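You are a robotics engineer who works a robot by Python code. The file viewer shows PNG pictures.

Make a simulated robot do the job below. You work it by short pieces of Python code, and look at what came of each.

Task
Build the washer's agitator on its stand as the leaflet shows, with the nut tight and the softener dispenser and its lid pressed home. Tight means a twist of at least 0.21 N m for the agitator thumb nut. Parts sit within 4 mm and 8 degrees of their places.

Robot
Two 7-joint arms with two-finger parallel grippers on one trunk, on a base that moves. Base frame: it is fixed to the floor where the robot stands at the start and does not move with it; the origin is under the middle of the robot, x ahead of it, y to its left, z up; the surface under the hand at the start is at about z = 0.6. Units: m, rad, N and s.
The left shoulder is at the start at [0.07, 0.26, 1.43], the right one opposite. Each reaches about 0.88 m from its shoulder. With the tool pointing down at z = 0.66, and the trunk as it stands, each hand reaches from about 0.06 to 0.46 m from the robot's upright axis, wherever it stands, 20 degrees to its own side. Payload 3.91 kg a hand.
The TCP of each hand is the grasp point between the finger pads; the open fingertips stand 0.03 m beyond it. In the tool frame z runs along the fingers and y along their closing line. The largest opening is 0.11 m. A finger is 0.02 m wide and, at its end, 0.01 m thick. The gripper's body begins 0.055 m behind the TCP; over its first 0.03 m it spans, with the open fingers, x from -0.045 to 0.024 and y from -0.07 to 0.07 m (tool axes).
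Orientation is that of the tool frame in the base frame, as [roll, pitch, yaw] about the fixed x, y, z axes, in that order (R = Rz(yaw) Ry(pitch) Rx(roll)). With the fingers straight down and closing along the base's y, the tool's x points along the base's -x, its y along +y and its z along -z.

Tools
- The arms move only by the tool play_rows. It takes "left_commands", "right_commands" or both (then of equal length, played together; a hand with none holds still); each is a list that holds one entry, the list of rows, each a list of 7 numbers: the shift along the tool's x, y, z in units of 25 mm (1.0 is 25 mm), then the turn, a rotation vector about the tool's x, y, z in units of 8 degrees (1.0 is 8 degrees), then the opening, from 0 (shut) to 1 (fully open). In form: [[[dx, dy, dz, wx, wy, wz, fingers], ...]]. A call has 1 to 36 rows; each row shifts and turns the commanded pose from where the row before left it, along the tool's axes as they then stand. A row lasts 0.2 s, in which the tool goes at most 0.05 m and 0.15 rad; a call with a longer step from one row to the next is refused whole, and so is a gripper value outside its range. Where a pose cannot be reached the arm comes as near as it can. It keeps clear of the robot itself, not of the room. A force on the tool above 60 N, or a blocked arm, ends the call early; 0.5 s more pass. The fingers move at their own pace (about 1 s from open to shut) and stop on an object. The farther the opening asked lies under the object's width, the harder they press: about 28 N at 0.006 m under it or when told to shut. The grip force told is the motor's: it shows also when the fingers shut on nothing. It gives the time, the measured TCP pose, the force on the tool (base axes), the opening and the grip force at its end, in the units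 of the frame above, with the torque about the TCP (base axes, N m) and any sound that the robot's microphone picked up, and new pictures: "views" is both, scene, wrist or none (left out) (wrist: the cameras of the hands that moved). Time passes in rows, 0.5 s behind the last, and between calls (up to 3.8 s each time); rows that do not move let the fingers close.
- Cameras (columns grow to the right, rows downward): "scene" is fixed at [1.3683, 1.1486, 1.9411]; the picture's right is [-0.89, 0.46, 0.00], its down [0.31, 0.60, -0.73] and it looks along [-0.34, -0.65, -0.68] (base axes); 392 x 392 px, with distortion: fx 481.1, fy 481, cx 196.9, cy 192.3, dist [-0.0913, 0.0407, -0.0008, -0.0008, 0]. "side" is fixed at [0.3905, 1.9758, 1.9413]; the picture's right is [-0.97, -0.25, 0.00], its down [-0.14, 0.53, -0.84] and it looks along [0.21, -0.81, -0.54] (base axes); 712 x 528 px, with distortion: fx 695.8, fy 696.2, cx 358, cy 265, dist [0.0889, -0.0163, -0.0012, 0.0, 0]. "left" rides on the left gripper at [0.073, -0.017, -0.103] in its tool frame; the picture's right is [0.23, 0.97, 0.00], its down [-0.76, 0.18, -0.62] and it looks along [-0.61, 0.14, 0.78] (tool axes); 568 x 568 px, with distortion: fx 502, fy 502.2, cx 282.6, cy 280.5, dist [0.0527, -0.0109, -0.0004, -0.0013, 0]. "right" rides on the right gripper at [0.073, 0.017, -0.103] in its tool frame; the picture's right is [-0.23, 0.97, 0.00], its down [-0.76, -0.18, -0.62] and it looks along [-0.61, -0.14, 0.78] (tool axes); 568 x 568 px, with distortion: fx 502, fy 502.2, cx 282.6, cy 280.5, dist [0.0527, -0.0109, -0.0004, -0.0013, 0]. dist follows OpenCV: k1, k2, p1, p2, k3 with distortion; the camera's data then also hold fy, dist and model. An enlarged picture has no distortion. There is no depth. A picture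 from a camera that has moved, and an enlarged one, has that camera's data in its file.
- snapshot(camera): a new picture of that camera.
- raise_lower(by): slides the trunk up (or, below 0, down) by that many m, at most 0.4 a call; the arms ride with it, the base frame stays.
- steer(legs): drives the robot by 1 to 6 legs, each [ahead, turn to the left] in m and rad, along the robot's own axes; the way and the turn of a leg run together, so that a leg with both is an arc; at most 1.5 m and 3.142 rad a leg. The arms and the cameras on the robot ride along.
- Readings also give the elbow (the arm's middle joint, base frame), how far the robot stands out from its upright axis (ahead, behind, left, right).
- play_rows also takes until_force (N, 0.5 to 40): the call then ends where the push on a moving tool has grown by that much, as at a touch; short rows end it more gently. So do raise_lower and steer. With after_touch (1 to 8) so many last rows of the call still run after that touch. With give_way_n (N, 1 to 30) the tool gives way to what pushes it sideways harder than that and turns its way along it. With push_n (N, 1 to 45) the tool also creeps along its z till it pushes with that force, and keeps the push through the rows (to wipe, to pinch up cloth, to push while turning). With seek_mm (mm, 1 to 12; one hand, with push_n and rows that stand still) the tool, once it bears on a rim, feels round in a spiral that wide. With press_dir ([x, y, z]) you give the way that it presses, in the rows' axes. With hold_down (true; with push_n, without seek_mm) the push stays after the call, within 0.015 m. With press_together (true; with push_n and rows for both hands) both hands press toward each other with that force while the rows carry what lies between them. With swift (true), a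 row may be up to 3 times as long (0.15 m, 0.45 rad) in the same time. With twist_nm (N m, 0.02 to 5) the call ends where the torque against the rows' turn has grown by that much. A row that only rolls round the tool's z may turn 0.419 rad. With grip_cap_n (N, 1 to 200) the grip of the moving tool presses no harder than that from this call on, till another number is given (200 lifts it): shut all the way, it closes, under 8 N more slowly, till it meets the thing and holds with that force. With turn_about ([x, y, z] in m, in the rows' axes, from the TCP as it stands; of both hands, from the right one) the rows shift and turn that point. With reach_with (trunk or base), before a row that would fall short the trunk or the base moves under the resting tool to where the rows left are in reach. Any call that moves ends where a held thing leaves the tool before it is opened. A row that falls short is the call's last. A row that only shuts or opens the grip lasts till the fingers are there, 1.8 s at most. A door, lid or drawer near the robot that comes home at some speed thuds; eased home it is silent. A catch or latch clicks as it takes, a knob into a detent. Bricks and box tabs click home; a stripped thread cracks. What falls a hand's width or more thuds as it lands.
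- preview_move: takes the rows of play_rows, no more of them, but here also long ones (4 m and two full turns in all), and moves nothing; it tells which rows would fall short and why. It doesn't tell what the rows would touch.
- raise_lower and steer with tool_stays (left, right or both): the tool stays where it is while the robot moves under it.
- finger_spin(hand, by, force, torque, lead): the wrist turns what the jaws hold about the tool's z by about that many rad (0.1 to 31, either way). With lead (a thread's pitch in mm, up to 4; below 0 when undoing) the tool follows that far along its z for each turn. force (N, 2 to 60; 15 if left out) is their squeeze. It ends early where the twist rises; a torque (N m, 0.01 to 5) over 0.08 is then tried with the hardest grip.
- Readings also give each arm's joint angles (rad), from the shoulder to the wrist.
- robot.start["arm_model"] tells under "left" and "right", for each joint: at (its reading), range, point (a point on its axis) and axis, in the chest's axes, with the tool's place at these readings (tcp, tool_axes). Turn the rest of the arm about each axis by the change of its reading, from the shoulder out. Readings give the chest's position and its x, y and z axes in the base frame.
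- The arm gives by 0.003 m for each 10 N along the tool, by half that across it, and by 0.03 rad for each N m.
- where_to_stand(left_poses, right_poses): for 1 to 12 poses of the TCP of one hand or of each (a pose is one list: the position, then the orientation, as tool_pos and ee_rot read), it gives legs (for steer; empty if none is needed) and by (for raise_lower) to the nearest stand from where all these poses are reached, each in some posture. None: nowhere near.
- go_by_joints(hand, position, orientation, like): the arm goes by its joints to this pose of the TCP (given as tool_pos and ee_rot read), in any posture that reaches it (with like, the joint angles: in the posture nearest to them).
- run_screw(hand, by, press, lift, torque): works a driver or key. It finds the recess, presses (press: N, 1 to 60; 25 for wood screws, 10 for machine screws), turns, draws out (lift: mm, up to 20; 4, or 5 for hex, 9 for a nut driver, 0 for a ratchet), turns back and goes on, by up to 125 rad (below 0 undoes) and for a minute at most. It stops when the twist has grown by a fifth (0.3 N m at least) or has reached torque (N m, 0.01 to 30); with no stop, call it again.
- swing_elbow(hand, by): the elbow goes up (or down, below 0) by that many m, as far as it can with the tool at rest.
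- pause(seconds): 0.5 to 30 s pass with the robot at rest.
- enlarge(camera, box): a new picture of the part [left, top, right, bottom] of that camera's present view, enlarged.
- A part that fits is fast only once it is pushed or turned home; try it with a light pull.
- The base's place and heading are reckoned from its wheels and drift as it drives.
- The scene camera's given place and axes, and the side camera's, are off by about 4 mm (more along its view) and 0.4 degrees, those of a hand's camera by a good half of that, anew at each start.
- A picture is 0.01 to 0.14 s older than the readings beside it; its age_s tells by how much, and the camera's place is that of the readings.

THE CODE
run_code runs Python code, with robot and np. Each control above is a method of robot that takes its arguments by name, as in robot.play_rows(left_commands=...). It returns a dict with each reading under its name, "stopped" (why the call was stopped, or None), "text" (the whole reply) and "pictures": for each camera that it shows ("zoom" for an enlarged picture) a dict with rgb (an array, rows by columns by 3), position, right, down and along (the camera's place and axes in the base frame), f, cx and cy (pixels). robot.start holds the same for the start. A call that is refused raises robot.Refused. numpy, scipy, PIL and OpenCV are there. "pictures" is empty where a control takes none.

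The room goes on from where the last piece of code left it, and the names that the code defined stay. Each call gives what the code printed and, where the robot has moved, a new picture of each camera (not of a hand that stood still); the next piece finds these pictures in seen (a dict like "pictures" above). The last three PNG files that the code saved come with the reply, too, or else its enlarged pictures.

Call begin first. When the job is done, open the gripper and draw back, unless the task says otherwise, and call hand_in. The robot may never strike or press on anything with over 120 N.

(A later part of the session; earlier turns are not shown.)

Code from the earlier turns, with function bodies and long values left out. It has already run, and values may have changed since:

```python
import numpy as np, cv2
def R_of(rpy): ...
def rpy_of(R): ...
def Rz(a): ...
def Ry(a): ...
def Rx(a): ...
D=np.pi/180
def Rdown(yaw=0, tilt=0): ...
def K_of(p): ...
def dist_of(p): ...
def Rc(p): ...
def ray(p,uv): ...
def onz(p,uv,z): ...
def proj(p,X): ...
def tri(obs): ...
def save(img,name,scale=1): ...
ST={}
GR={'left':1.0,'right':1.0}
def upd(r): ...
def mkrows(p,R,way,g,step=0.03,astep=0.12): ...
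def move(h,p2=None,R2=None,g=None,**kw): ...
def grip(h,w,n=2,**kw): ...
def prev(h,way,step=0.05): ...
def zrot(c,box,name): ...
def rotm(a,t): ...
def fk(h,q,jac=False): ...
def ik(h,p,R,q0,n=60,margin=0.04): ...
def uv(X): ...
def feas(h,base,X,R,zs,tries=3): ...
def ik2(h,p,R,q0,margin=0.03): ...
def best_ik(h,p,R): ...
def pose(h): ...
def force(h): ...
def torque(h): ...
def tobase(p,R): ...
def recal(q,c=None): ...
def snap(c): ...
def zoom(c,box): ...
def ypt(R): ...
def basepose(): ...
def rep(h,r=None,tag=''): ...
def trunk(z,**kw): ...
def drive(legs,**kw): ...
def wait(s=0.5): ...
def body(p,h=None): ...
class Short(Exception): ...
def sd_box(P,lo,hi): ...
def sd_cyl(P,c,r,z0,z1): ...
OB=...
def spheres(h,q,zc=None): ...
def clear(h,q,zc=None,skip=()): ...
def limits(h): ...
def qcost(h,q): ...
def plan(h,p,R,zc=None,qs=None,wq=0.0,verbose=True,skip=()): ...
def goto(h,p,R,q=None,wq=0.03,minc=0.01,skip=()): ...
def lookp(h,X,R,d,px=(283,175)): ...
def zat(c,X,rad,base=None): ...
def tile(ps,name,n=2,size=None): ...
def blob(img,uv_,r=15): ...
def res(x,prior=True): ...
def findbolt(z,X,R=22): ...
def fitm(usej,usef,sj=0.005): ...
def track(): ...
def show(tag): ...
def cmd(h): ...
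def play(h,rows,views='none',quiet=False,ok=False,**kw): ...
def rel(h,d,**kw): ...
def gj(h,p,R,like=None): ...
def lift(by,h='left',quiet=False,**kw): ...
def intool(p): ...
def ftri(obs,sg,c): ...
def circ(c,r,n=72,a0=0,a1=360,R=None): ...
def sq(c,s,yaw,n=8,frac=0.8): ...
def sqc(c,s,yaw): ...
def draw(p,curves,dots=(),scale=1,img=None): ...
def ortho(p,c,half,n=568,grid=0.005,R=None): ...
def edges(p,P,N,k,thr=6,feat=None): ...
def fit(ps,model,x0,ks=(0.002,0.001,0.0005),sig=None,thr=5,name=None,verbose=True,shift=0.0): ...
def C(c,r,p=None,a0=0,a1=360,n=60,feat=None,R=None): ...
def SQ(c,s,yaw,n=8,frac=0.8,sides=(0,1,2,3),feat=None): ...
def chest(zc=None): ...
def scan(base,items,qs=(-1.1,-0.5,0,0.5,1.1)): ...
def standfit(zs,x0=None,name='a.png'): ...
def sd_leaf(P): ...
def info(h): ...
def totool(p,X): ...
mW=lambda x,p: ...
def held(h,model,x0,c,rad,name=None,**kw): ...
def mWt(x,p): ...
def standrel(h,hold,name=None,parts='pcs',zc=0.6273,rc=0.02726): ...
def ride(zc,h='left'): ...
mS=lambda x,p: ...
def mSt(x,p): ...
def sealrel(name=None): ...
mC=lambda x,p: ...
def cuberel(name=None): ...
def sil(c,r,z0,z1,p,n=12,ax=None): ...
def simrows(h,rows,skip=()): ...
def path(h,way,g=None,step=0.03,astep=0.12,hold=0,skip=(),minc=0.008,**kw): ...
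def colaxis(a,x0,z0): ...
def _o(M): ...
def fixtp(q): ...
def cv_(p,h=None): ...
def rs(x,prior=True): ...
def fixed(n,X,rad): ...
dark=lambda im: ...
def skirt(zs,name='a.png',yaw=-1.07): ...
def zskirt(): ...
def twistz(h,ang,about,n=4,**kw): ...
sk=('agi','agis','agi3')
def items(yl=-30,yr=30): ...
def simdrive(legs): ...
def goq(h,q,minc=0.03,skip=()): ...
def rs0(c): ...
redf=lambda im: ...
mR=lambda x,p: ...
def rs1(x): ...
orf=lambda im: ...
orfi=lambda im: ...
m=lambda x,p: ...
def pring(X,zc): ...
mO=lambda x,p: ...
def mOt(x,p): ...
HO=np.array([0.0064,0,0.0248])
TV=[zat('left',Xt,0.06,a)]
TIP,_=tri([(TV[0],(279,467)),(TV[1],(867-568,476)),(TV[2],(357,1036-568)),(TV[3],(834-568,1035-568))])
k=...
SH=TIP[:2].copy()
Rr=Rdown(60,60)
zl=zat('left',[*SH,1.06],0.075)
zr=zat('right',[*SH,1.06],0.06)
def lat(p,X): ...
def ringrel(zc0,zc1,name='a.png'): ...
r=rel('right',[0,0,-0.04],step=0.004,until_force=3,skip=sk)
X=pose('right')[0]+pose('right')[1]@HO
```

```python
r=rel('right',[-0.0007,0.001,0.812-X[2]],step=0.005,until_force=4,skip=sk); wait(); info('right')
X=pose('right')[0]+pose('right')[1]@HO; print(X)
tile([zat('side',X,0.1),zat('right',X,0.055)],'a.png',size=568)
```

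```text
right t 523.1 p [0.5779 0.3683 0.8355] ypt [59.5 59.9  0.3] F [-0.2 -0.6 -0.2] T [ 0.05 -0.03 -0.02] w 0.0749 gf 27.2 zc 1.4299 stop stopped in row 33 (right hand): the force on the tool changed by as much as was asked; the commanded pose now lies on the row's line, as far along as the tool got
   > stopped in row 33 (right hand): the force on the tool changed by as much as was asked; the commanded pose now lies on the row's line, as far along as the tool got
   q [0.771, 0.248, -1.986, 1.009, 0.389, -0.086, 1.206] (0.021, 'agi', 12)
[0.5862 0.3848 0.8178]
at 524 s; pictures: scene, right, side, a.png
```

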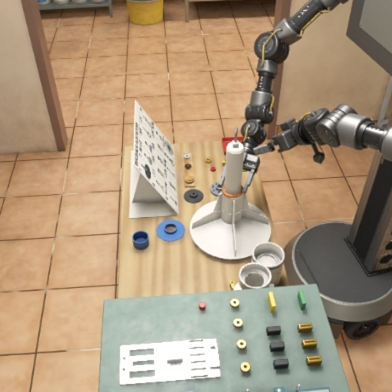

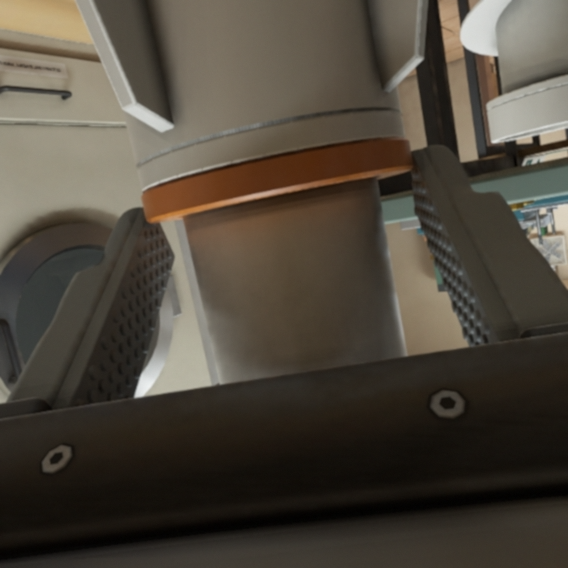

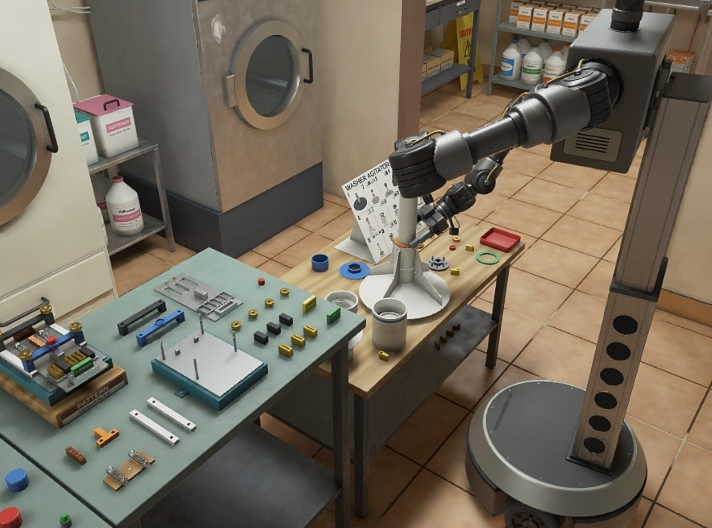

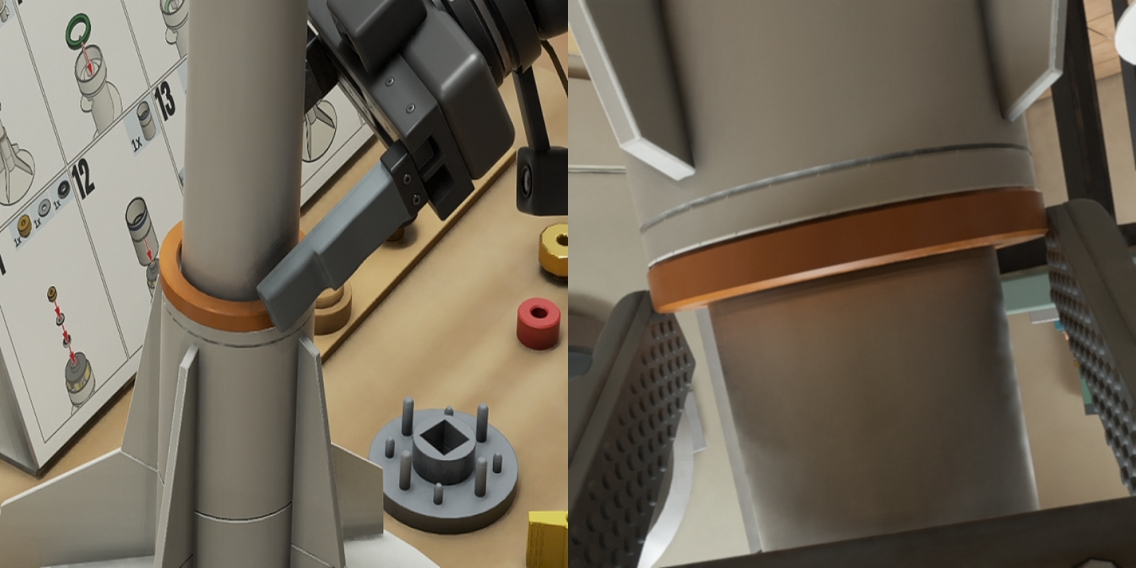

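```python
grip('right',0.10,3)
p,R=cmd('right'); f=Rz(60*D)[:,0]
move('right',p-0.07*f+[0,0,0.03],R,step=0.01,skip=sk)
R=Rdown(50,55); move('right',lookp('right',[*SH,1.03],R,0.33),R); info('right')
AU=np.array([0.56,0.715])
OB['auger']=('c',AU,0.065,0.6,0.81)
A=[];V=[]
R=Rdown(0,0); p=lookp('left',[*AU,0.80],R,0.29); print(p)
b=plan('left',p,R); goto('left',p,R,q=b[1],minc=0.04); wait(); a=snap('left'); A.append(a); V.append(zat('left',[*AU,0.80],0.07,a))
R=Rdown(10,35); p=lookp('left',[*AU,0.74],R,0.36,px=(283,150)); print(p)
move('left',p,R); info('left'); wait(); a=snap('left'); A.append(a); V.append(zat('left',[*AU,0.80],0.07,a))
tile(V+A,'a.png')
```

```text
right t 524.8 p [0.5772 0.3662 0.8363] ypt [59.6 59.8  0.2] F [-0.4  0.4 -0.5] T [-0.03 -0.01  0.03] w 0.1 gf 0.1 zc 1.43 stop None
   > left_mean force: [-0.2, -0.02, 0.06]
   > right_mean force: [0.03, -0.06, 0.11]
 right t 526.9 p [0.543  0.3059 0.8655] ypt [59.6 59.8  0.1] F [ 0.3 -0.3  0.4] T [ 0.   -0.01  0.01] w 0.1 gf 0.2 zc 1.4286 stop None
 right t 529.1 p [0.4467 0.2417 1.0798] ypt [50.5 55.1 -0.3] F [-0.1 -0.   0.8] T [-0.03  0.01 -0.02] w 0.1 gf 0.0 zc 1.4286 stop None
   q [0.915, 0.82, -2.004, 2.395, 0.623, -0.932, 0.723] (0.226, 'agis', 12)
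[0.5062 0.7023 0.9557]
plan left zc None cost 0.33 [ 1.35  0.61 -1.96  1.4  -1.03 -0.1   2.2 ] (0.12, 'greenleg', 14)
 left t 530.9 p [0.5058 0.7004 0.9557] ypt [0.2 0.2 0.1] F [ 0.2  0.2 -0.2] T [-0.01  0.01  0.  ] w 0.1099 gf 0.0 zc 1.4295 stop None
[0.3795 0.6665 0.8849]
 left t 533.2 p [0.3787 0.6645 0.883 ] ypt [10.2 34.9 -0.1] F [-0.5  0.3  0.3] T [0.03 0.01 0.02] w 0.1099 gf 0.0 zc 1.4269 stop None
   q [0.846, 0.881, -2.094, 1.916, 0.325, -1.0, 1.627] (0.111, 'greenleg', 14)
at 534 s; pictures: scene, right, left, side, a.png
```

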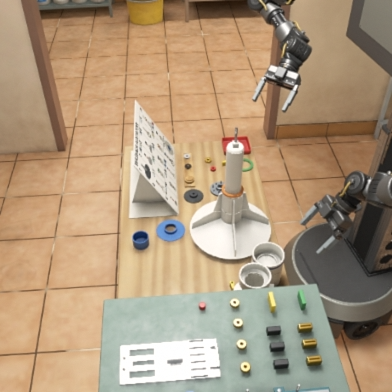

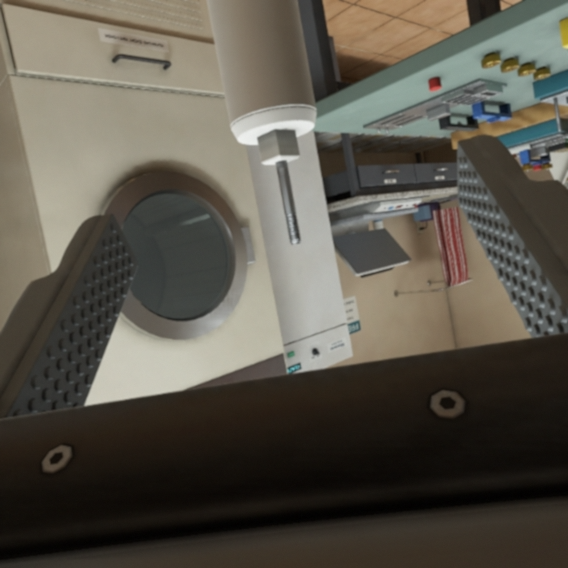

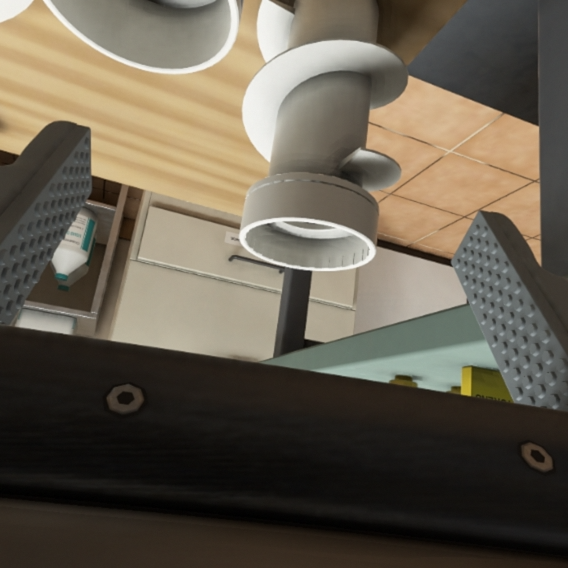

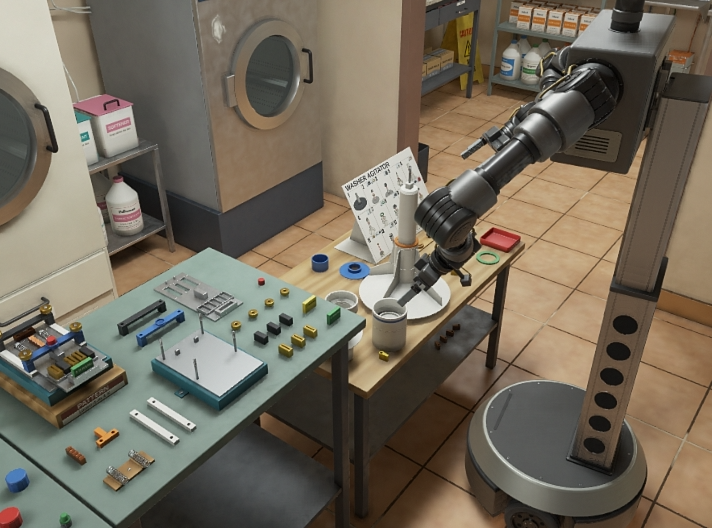

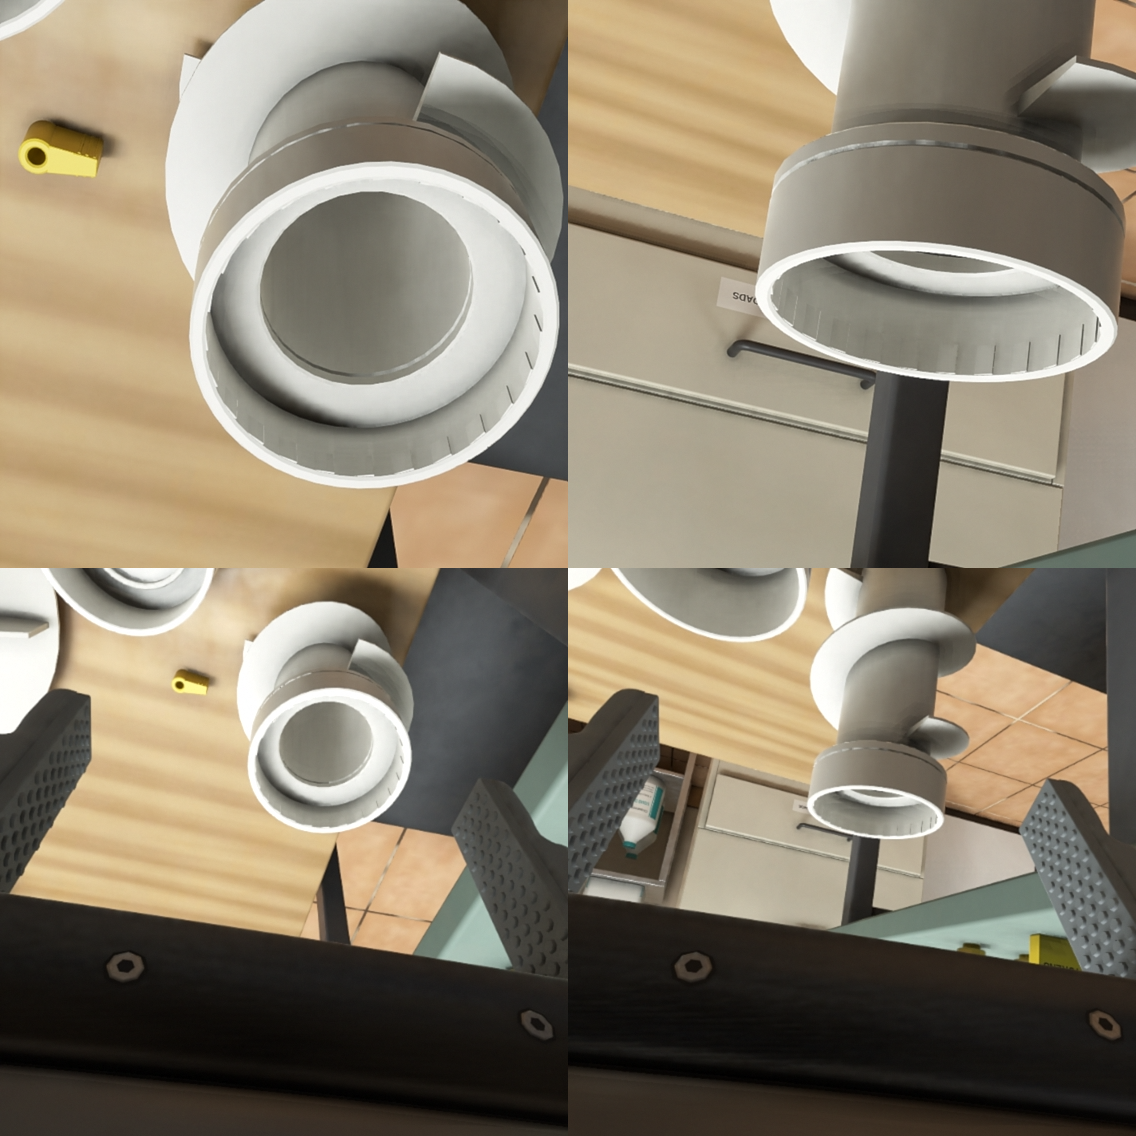

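```python
X,_=tri([(V[0],(374,325)),(V[1],(937-568,311))]); print(X,_)
bright=lambda im:im.mean(2); darkf=lambda im:-im.mean(2)
m=lambda x,p:[C(x[:3],x[3],p,100,260,feat=darkf),C(x[:3],x[4],p,-80,80,feat=bright),C([x[0],x[1],x[5]],x[6],p,130,230,feat=bright),C([x[0],x[1],x[5]],x[7],p,130,230,feat=darkf)]
x=fit(V,m,[*X,0.046,0.042,X[2]-0.028,0.029,0.042],ks=(0.003,0.0015,0.0007),shift=0.0007,name='a.png'); AUG=x.copy()
print('green edge',onz(A[0],(413,386),0.862),onz(A[0],(568,88),0.862))
print('dog4',onz(V[0],(37,155),0.622),onz(V[0],(97,165),0.622))
```

```text
[0.5672 0.7408 0.7984] [0.0003, 0.0003]
fit [0.57042, 0.74132, 0.80035, 0.04668, 0.04266, 0.76949, 0.02825, 0.04156] n 358 med 0.112 mm inl 0.80 shifts [[0.4, -0.2], [-0.5, 0.5]]
green edge [0.6474 0.8105 0.862 ] [0.4733 0.8003 0.862 ]
dog4 [0.6156 0.6328 0.622 ] [0.6144 0.656  0.622 ]
at 534 s; pictures: a.png
```

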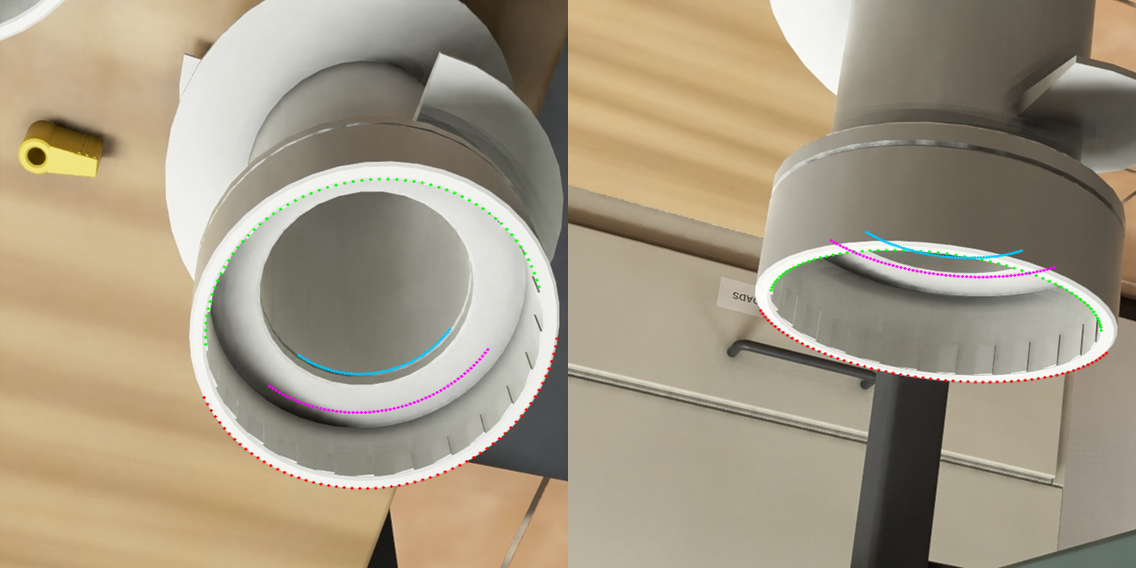

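```python
AU=AUG[:2].copy()
e1=tri([(V[0],(441,53)),(V[1],(1076-568,58))]); print(e1,np.linalg.norm(e1[0][:2]-AU)); FE=np.degrees(np.arctan2(*(e1[0][:2]-AU)[[1,0]])); print('flight end',FE)
m=lambda x,p:[C([*AU,x[0]],x[1],p,130,230,feat=bright),C([*AU,x[0]],x[2],p,130,230,feat=darkf)]
x=fit(V,m,[0.777,0.029,0.042],ks=(0.0015,0.0007),shift=0.0007)
Xd=onz(A[1],(160,72),0.72); print('disp far rim',Xd,onz(A[0],(140,66),0.72))
OB['auger']=('c',AU,0.06,0.6,0.80); OB['green']=('b',[0.40,0.803,0.825],[1.0,2,0.865]); OB['greenleg']=('b',[0.40,0.81,0.2],[0.48,0.88,0.86]); OB['disp']=('c',[0.495,0.615],0.055,0.6,0.722)
for y in (20,30,40):
    for zc in (1.3,1.43): plan('left',[*AU,0.786],Rdown(y,62),zc,skip=['auger'])
for y in (-60,-45,-30,-15):
    plan('left',[*SH,1.28],Rdown(y,62),skip=sk); plan('left',[*SH,1.0],Rdown(y,62),skip=sk)
```

```text
(array([0.5116, 0.7459, 0.7522]), [0.0002, 0.0002]) 0.05902693099076611
flight end 175.58821218089324
fit [0.77373, 0.02895, 0.04382] n 206 med 0.094 mm inl 0.87 shifts [[0.3, -0.5], [-0.5, -0.1]]
disp far rim [0.5508 0.6238 0.72  ] [0.5485 0.6165 0.72  ]
plan left zc 1.3 cost 0.29 [ 0.09  0.25 -0.23  1.42  0.22 -0.45  0.32] (0.011, 'green', 14)
plan left zc 1.43 cost 0.32 [ 0.29  0.17 -0.39  0.68  0.3   0.05  0.51] (0.011, 'green', 14)
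plan left zc 1.3 cost 0.06 [ 0.13  0.2  -0.32  1.38  0.49 -0.5   0.3 ] (0.023, 'green', 14)
plan left zc 1.43 cost 0.10 [ 0.31  0.03 -0.09  0.63  0.35  0.08  0.29] (0.022, 'green', 14)
plan left zc 1.3 cost 0.12 [ 0.19  0.16 -0.42  1.3   0.75 -0.55  0.3 ] (0.024, 'disp', 18)
plan left zc 1.43 cost 0.17 [ 0.63  0.24 -1.85  0.52  0.4  -0.82  2.  ] (0.024, 'disp', 18)
plan left zc None cost 0.10 [ 1.61  0.56 -1.71  1.93 -0.37 -0.13  1.62] (0.443, 'tok', 3)
plan left zc None cost 0.03 [ 1.01  0.44 -1.73  1.46 -0.08  0.01  1.05] (0.245, 'auger', 18)
plan left zc None cost 0.15 [ 1.79  0.48 -1.98  2.05 -0.22 -0.48  1.9 ] (0.493, 'auger', 18)
plan left zc None cost 0.03 [ 0.89  0.45 -1.62  1.57 -0.   -0.32  1.04] (0.249, 'tok', 3)
plan left zc None cost 0.23 [ 1.78  0.4  -1.89  2.11 -0.51 -0.8   2.24] (0.507, 'tok', 3)
plan left zc None cost 0.02 [ 0.53  0.36 -1.16  1.64 -0.   -0.6   0.73] (0.242, 'tok', 3)
plan left zc None cost 0.29 [ 0.55 -0.08 -0.61  2.13 -0.   -1.57  0.27] (0.305, 'green', 3)
plan left zc None cost 0.04 [ 0.36  0.2  -1.04  1.65  0.34 -0.76  0.4 ] (0.268, 'green', 3)
at 534 s; pictures: none, as the robot has not moved
```

```python
Ra=Rdown(30,62); fa=Rz(30*D)[:,0]
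pa=np.array([*AU,0.7885])-0.005*fa
pre=pa-0.10*fa+[0,0,0.03]
lift(-0.07)
b=plan('left',pre+[0,0,0.02],Ra,qs=(0,0.3,0.6)); 
move('left',[0.40,0.66,0.87],Rdown(20,50)); info('left')
move('left',pre,Ra); info('left'); wait()
z=zat('left',[*AU,0.785],0.06)
mA=lambda x,p:[sil(x,0.0465,x[2]-0.022,x[2]-0.003,p,n=15),C(x[:3],0.0465,p,110,250),C([x[0],x[1],x[2]-0.001],0.0465,p,-70,70)]
x=fit([z],mA,AUG[:3],sig=[0.003,0.003,0.002],ks=(0.003,0.0015,0.0005),name='a.png')
```

```text
left t 535.1 p [0.3783 0.6643 0.8135] ypt [10.1 35.  -0.1] F [-0.3 -0.2  0.7] T [ 0.03  0.   -0.01] w 0.1099 gf 0.0 zc 1.3581 stop None
plan left zc None cost 0.09 [-0.12  0.12 -0.3   1.64  0.6  -0.47  0.13] (0.08, 'green', 14)
 left t 536.4 p [0.4002 0.6605 0.8701] ypt [19.8 49.7  0.1] F [ 0.5  0.  -0.3] T [0.02 0.02 0.01] w 0.1099 gf 0.0 zc 1.3588 stop None
   q [0.658, 0.738, -2.068, 1.953, 1.426, -1.11, 0.752] (0.119, 'green', 14)
 left t 537.6 p [0.4784 0.6875 0.8153] ypt [30.  61.8  0. ] F [-0.6  0.1  0.5] T [-0.    0.01  0.01] w 0.1099 gf 0.1 zc 1.3586 stop None
   q [0.536, 0.571, -1.805, 1.442, 1.215, -1.0, 1.021] (0.076, 'green', 14)
fit [0.56984, 0.74198, 0.80199] n 150 med 0.079 mm inl 0.60
at 538 s; pictures: scene, right, left, side, a.png
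```

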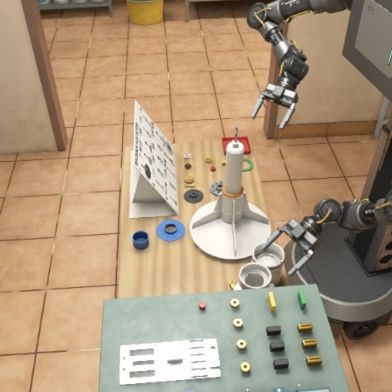

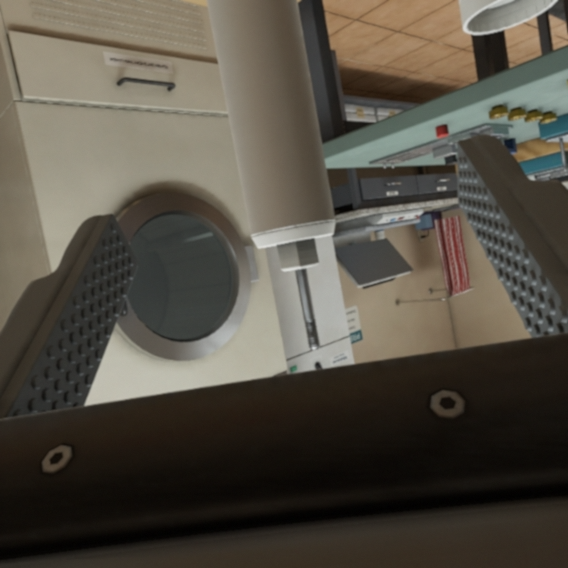

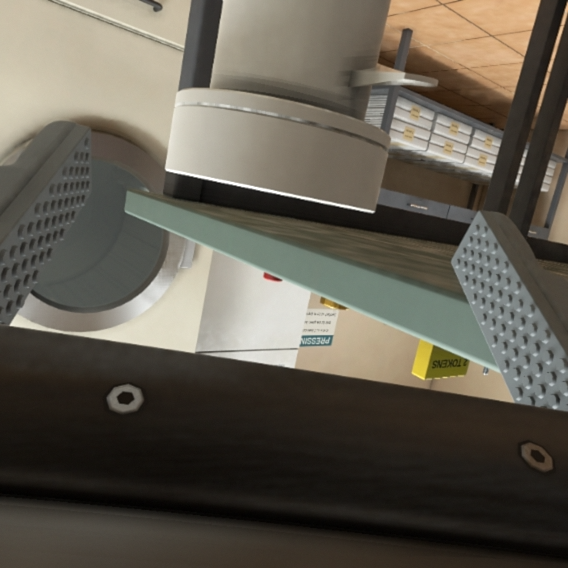

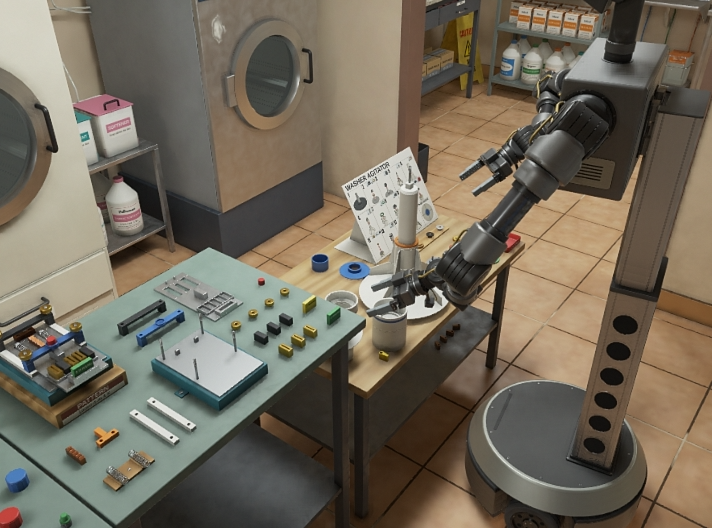

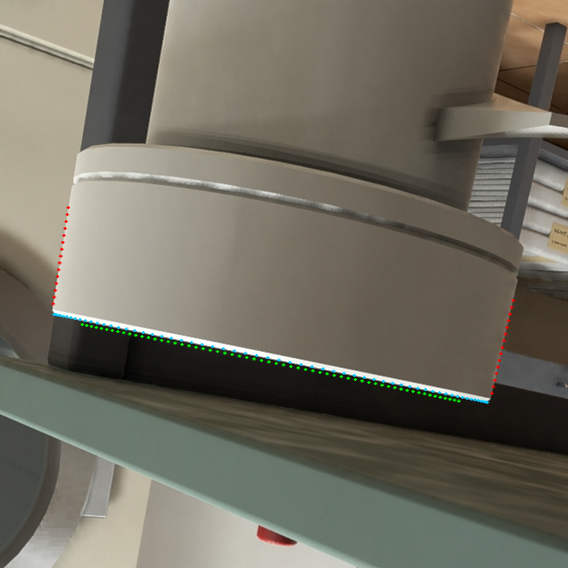

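```python
AU=x[:2].copy(); pa=np.array([*AU,0.7895])-0.005*fa
move('left',pa-0.085*fa+[0,0,0.006],Ra,step=0.01,skip=['auger']); info('left')
r=move('left',pa,Ra,step=0.005,until_force=3,skip=['auger']); wait(); info('left'); assert not r['stopped']
z=zat('left',[*AU,0.78],0.07)
mA2=lambda x,p:[sil(x,0.0465,x[2]-0.022,x[2]-0.003,p,n=15),C([x[0],x[1],x[2]-0.001],0.0465,p,-70,70)]
x=fit([z],mA2,x,sig=[0.003,0.003,0.002],ks=(0.003,0.0015,0.0005),name='a.png'); print(totool(z,x),x-z['tp'])
```

```text
left t 539.1 p [0.4909 0.6964 0.7942] ypt [30.  61.8  0.1] F [-0.5  0.7 -0.9] T [-0.03  0.02 -0.02] w 0.1099 gf 0.1 zc 1.3586 stop None
   q [0.518, 0.553, -1.752, 1.33, 1.061, -0.944, 1.157] (0.053, 'disp', 18)
 left t 543.1 p [0.5649 0.7384 0.7882] ypt [30.  61.8  0. ] F [ 0.2  0.8 -0.2] T [0.05 0.01 0.03] w 0.1099 gf 0.0 zc 1.3586 stop None
   q [0.59, 0.525, -1.607, 1.105, 0.681, -0.812, 1.398] (0.002, 'auger', 13)
fit [0.57047, 0.74326, 0.80181] n 59 med 0.067 mm inl 0.71
[-0.0155  0.0003 -0.0013] [0.0052 0.0034 0.0143]
at 544 s; pictures: scene, left, side, a.png
```

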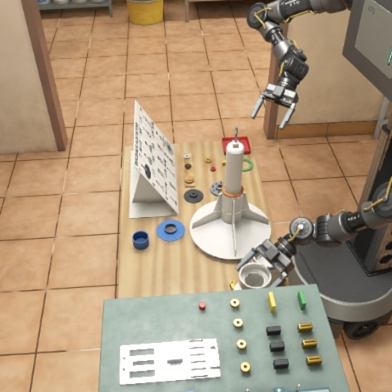

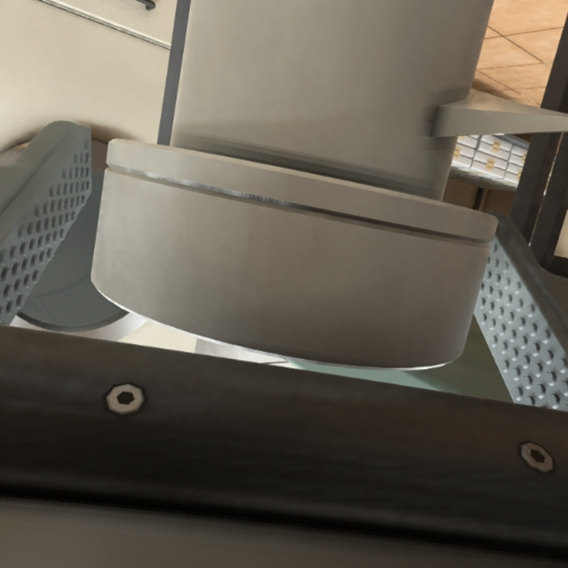

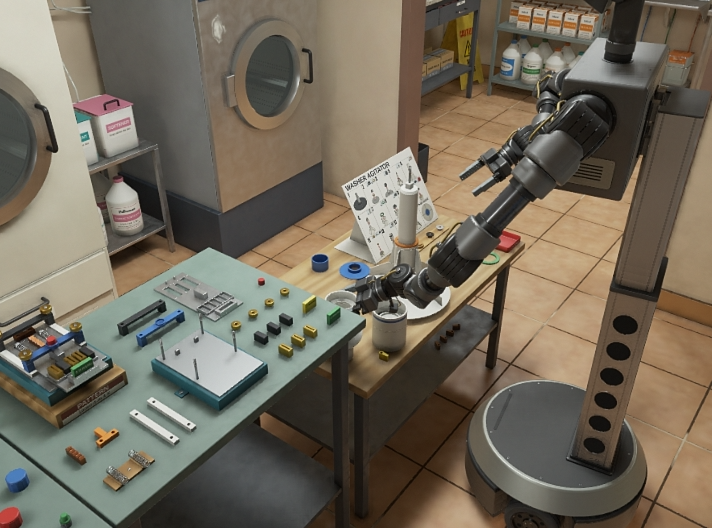

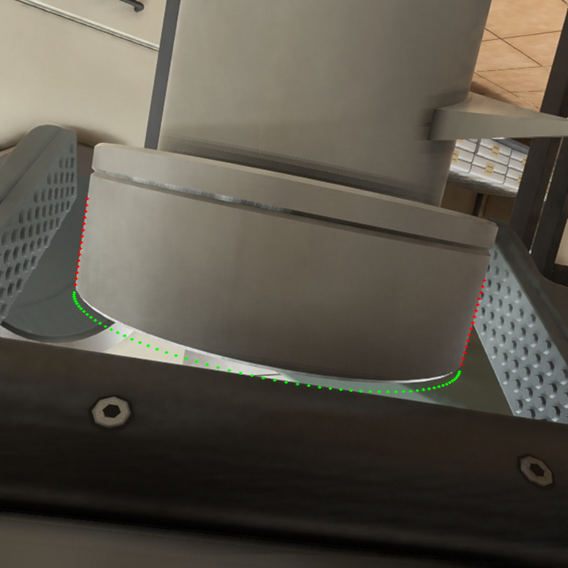

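```python
HAU=totool(z,x-[0,0,0.001]); HAUax=z['tR'].T@np.array([0,0,1.])
grip('left',0.08,4); assert ST['left_finger_force']>15
OB.pop('auger')
p,R=cmd('left')
r=path('left',[(p+[0,0,0.006],R),(p+[0,-0.02,0.018],R)],step=0.004); r=wait(1.0); rep('left',r)
r=rel('left',[0,0,0.15],step=0.005,until_force=3); assert not r['stopped']
lift(1.428-ST['chest position'][2]); info('left'); wait()
X=pose('left')[0]+pose('left')[1]@HAU
z=zat('left',X-[0,0,0.02],0.07); x=fit([z],mA2,X,sig=[0.003,0.003,0.002],ks=(0.002,0.001,0.0005),name='a.png'); print(totool(z,x),HAU)
```

```text
left t 545.0 p [0.5645 0.7387 0.7882] ypt [30.  61.8  0.1] F [-0.5  0.5  1. ] T [ 0.03 -0.02  0.03] w 0.0918 gf 27.9 zc 1.3586 stop None
   > left_mean force: [0.25, 0.46, 0.52]
   > right_mean force: [-0.05, 0.02, 0.1]
 left t 547.0 p [0.5647 0.7171 0.8062] ypt [30.  61.8  0.1] F [-0.  -0.7 -2.6] T [0.03 0.03 0.01] w 0.0918 gf 28.3 zc 1.3586 stop None
 left t 548.0 p [0.5652 0.7169 0.8063] ypt [30.  61.8  0. ] F [ 0.2 -0.  -2. ] T [-0.01 -0.01 -0.01] w 0.0918 gf 28.0 zc 1.3586 stop None
   > left_mean force: [-0.11, 0.17, -2.3]
   > right_mean force: [0.23, 0.23, 0.07]
 left t 554.4 p [0.5668 0.7189 0.9536] ypt [30.  61.8  0. ] F [-0.3  0.5 -1.5] T [0.02 0.01 0.01] w 0.0918 gf 28.0 zc 1.3584 stop None
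 left t 555.9 p [0.5653 0.7186 1.0238] ypt [30.  61.8  0. ] F [-0.1 -0.2 -2.2] T [-0.03 -0.    0.01] w 0.0918 gf 27.8 zc 1.4286 stop None
   q [0.799, 0.735, -1.67, 1.733, 0.899, -1.208, 1.047] (0.165, 'tok', 15)
fit [0.57137, 0.72244, 1.03713] n 90 med 0.051 mm inl 0.99
[-0.0137 -0.0002 -0.0004] [-0.0147  0.0003 -0.0008]
at 556 s; pictures: scene, right, left, side, a.png
```

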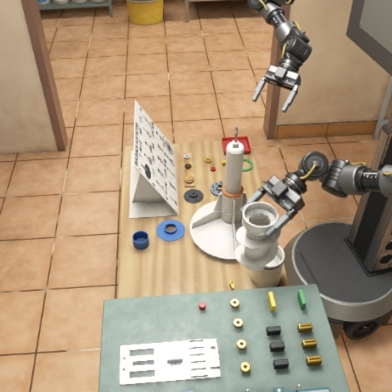

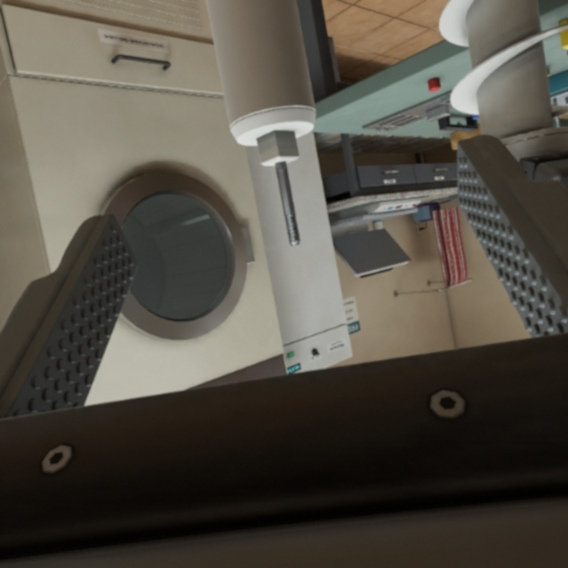

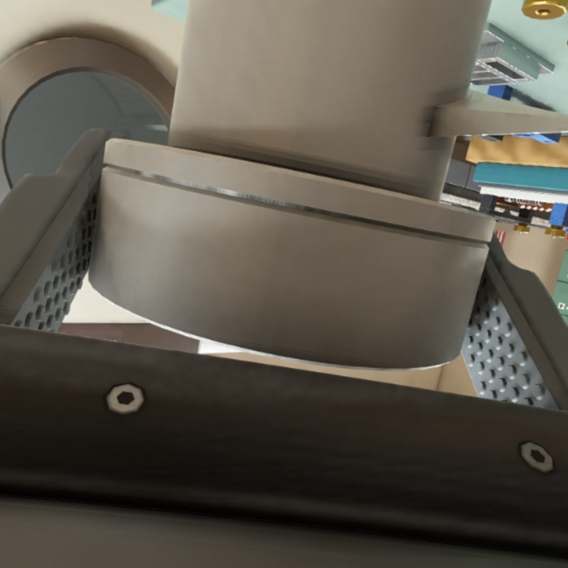

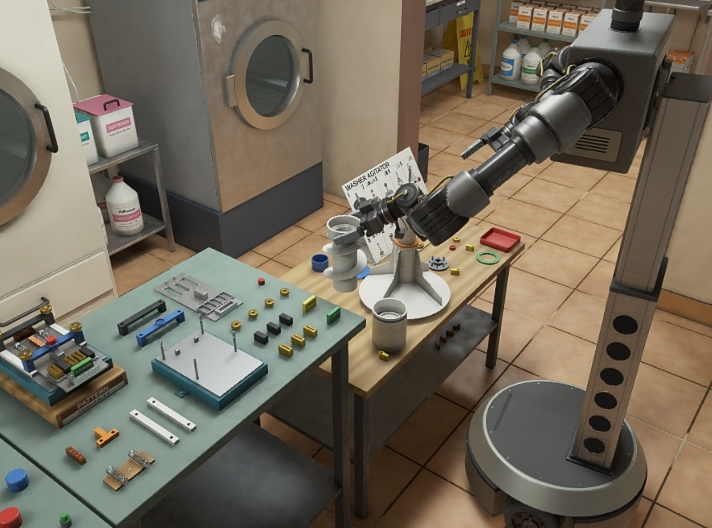

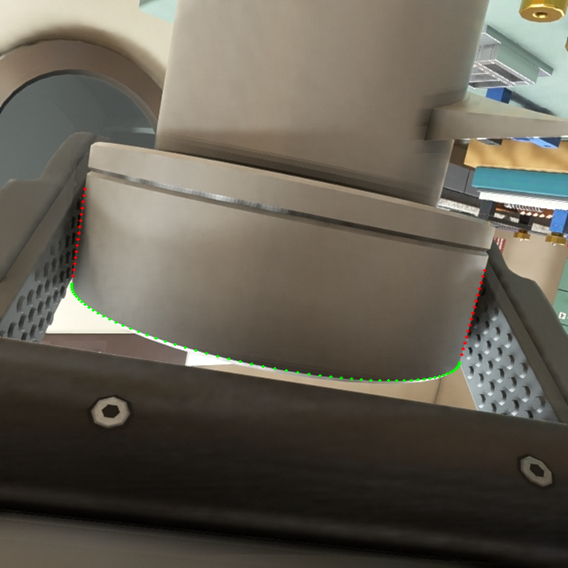

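```python
HAU=totool(z,x)
Rq=Rdown(-53.6,62)
def pa_(X,R): return np.array(X)-R@HAU
R1=Rdown(-10,62)
way=[(pa_([0.63,0.66,1.13],R1),R1),(pa_([0.62,0.56,1.295],Rq),Rq),(pa_([*SH,1.295],Rq),Rq)]
p,R=cmd('left'); rows=mkrows(p,R,way,GR['left'],0.03,0.12); print(len(rows),robot.preview_move(left_commands=[rows])['text'])
path('left',way,step=0.018,astep=0.08); info('left'); wait()
zr=zat('right',[*SH,1.07],0.09); zs_=zat('scene',[*SH,1.12],0.16)
tile([zr,zs_],'a.png',size=568)
```

```text
19 every row is in reach
 left t 562.9 p [0.5814 0.3915 1.2823] ypt [-53.6  61.9   0.4] F [-0.1 -0.9 -2. ] T [ 0.01  0.03 -0.04] w 0.0918 gf 28.7 zc 1.4262 stop None
   q [1.41, 0.571, -1.388, 1.997, -0.634, -0.314, 1.642] (0.212, 'agis', 18)
at 563 s; pictures: scene, left, side, a.png
```

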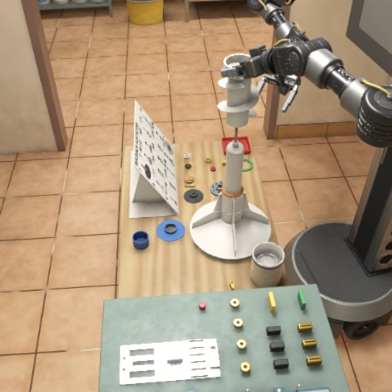

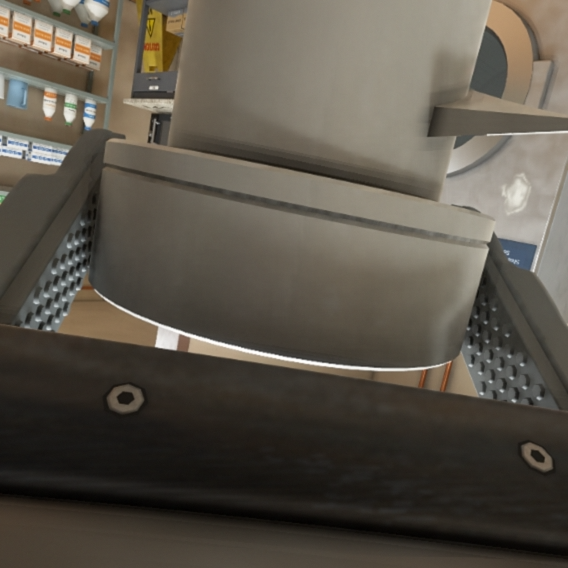

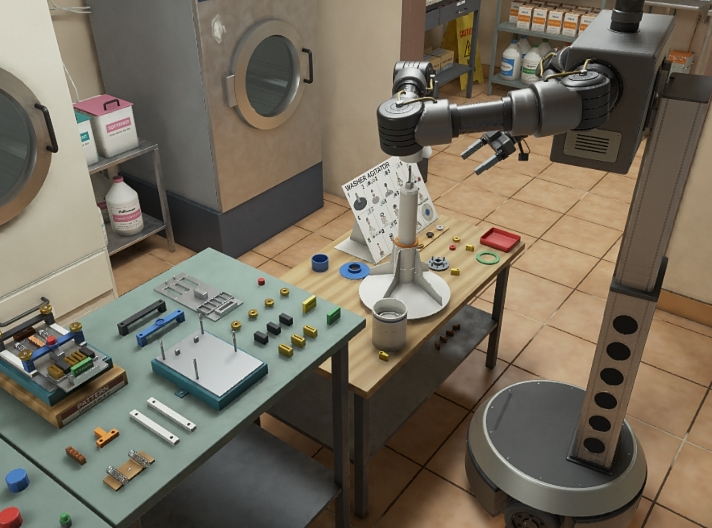

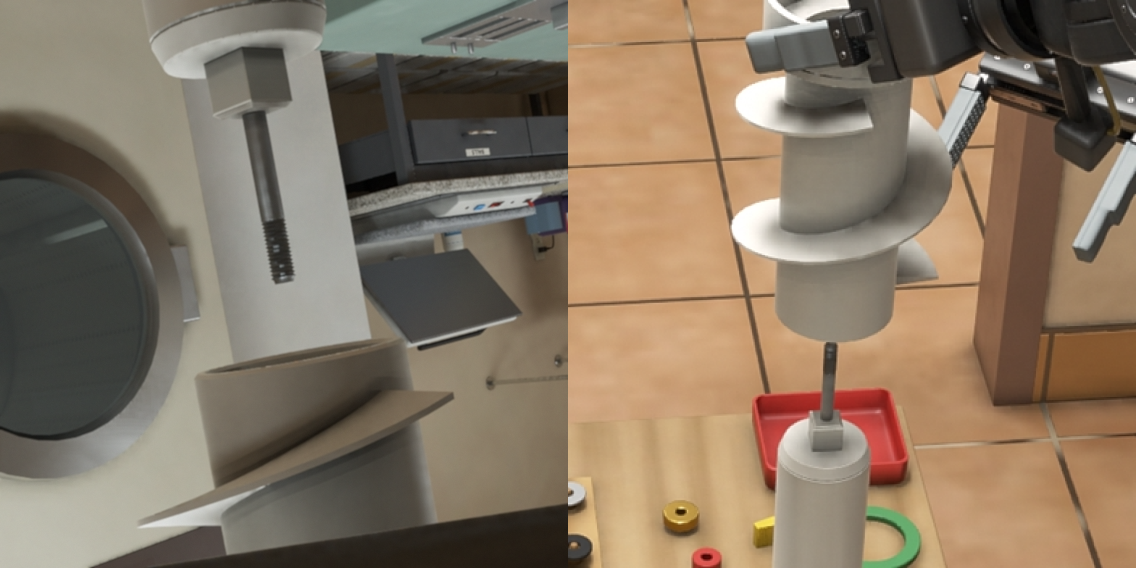

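```python
def augbot(): p,R=pose('left'); return p+R@HAU-[0,0,0.2005]
r=rel('left',[0,0,1.008-augbot()[2]],step=0.005,until_force=3,skip=sk); wait(); assert not r['stopped']
def augrel(name='a.png'):
    X=augbot(); O=[];ims=[]
    for h in('right','scene'):
        z=zat(h,[*SH,1.0],0.06 if h=='right' else 0.08)
        z0=(0.972,0.99) if h=='right' else (0.93,0.98)
        mc=lambda x,p:[sil([x[0],x[1],1],0.0275,*z0,p,n=15)]
        xc=fit([z],mc,SH+(0 if h=='right' else SOFF),sig=[0.004,0.004],ks=(0.006,0.002,0.0007),verbose=False); im=fit.ims[0]
        ma=lambda x,p:[sil([x[0],x[1],1],x[2],X[2]+0.001,X[2]+0.014,p,n=12)]
        xr=fit([z],ma,[*xc,0.033],sig=[0.003,0.003,0.002],ks=(0.004,0.002,0.0007),verbose=False)
        ims.append(draw(z,[ma(xr,z)[0][0]],img=im))
        l,a1=lat(z,xr); l,a2=lat(z,xc); O.append((l,a2-a1)); print(h,xr,xc,l,round((a2-a1)*1000,2))
    e=np.linalg.solve([o[0] for o in O],[o[1] for o in O]); print('move by',e*1000,'z',X[2],'kin',(SH-X[:2])*1000); tile(ims,name,size=568); return e
SOFF=np.array([0.005,-0.01])
e=augrel()
```

```text
left t 568.1 p [0.5825 0.3906 1.199 ] ypt [-53.8  61.9   0.4] F [-0.7 -1.4 -2.1] T [0.03 0.02 0.03] w 0.0918 gf 28.2 zc 1.4264 stop None
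right [0.5859 0.3861 0.0336] [0.5865 0.3857] [-0.6971  0.717 ] -0.63
scene [0.5968 0.3925 0.033 ] [0.5969 0.3924] [ 0.9833 -0.1823] 0.12
move by [-0.0464 -0.9225] z 1.0107883320614115 kin [1.3895 0.4498]
at 569 s; pictures: scene, left, side, a.png
```

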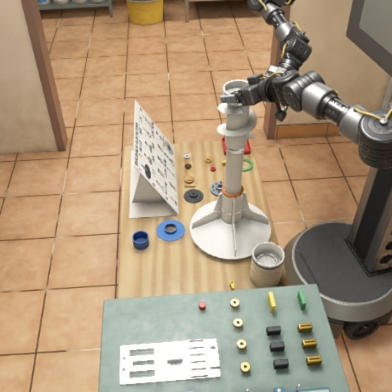

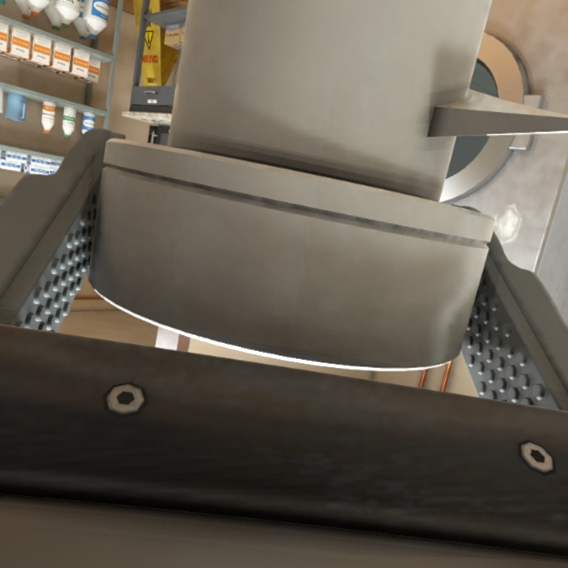

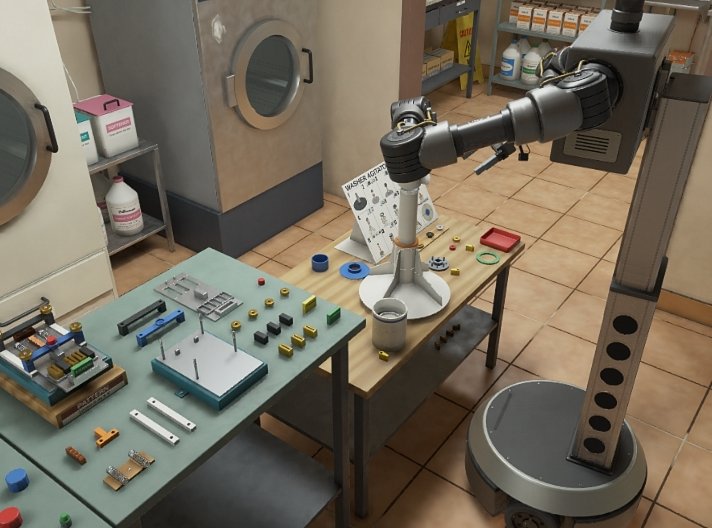

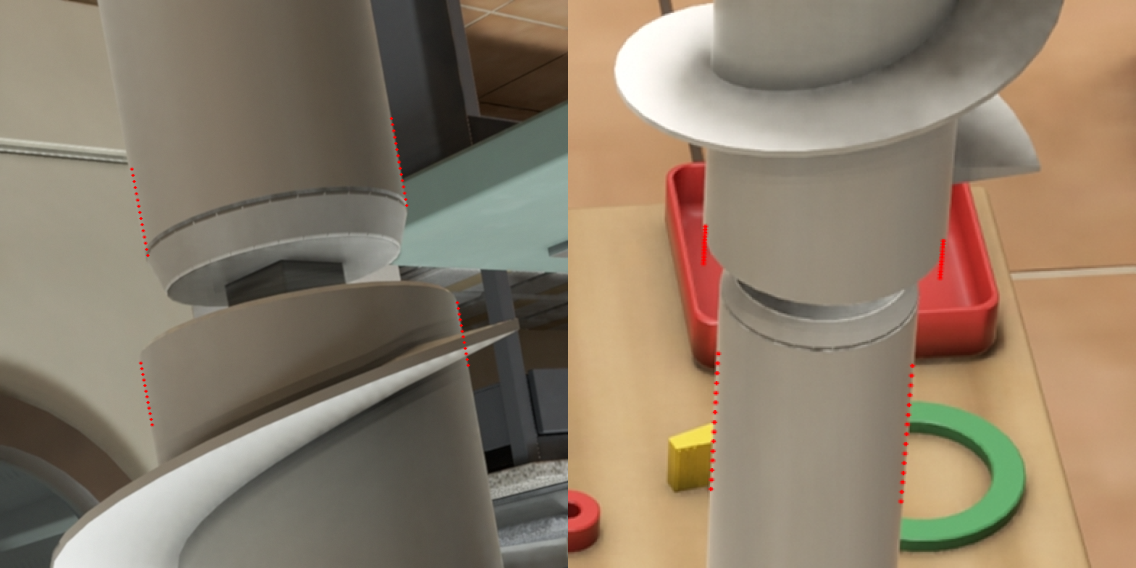

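```python
r=rel('left',[0,-0.0005,-0.05],step=0.005,until_force=5,skip=sk); assert not r['stopped']
r=rel('left',[0,0,0.811-augbot()[2]],step=0.005,until_force=6,skip=sk); r=wait(); rep('left',r); info('left'); print(augbot())
tile([zat('side',[*SH,0.86],0.12),zat('right',[*SH,1.02],0.08)],'a.png',size=568)
```

```text
left t 571.4 p [0.5819 0.3914 1.146 ] ypt [-53.8  61.9   0.4] F [ 0.4 -0.2 -2.3] T [-0.   -0.02 -0.02] w 0.0918 gf 28.2 zc 1.4266 stop None
 left t 578.2 p [0.5823 0.3907 1.0051] ypt [-53.6  61.8   0.1] F [-0.1 -0.1 -1.8] T [-0.01  0.03  0.01] w 0.0918 gf 28.3 zc 1.4292 stop stopped in row 30 (left hand): the force on the tool changed by as much as was asked; the commanded pose now lies on the row's line, as far along as the tool got
   > stopped in row 30 (left hand): the force on the tool changed by as much as was asked; the commanded pose now lies on the row's line, as far along as the tool got
 left t 578.7 p [0.5824 0.3905 1.0052] ypt [-53.6  61.8   0.3] F [ 0.2  0.3 -2. ] T [0.02 0.01 0.03] w 0.0918 gf 27.6 zc 1.4293 stop None
   > left_mean force: [-0.06, 0.11, -2.18]
   > right_mean force: [-0.14, -0.45, 0.19]
   q [0.902, 0.473, -1.564, 1.541, -0.134, -0.148, 0.993] (0.026, 'agis', 12)
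[0.5859 0.3855 0.817 ]
at 579 s; pictures: scene, left, side, a.png
```

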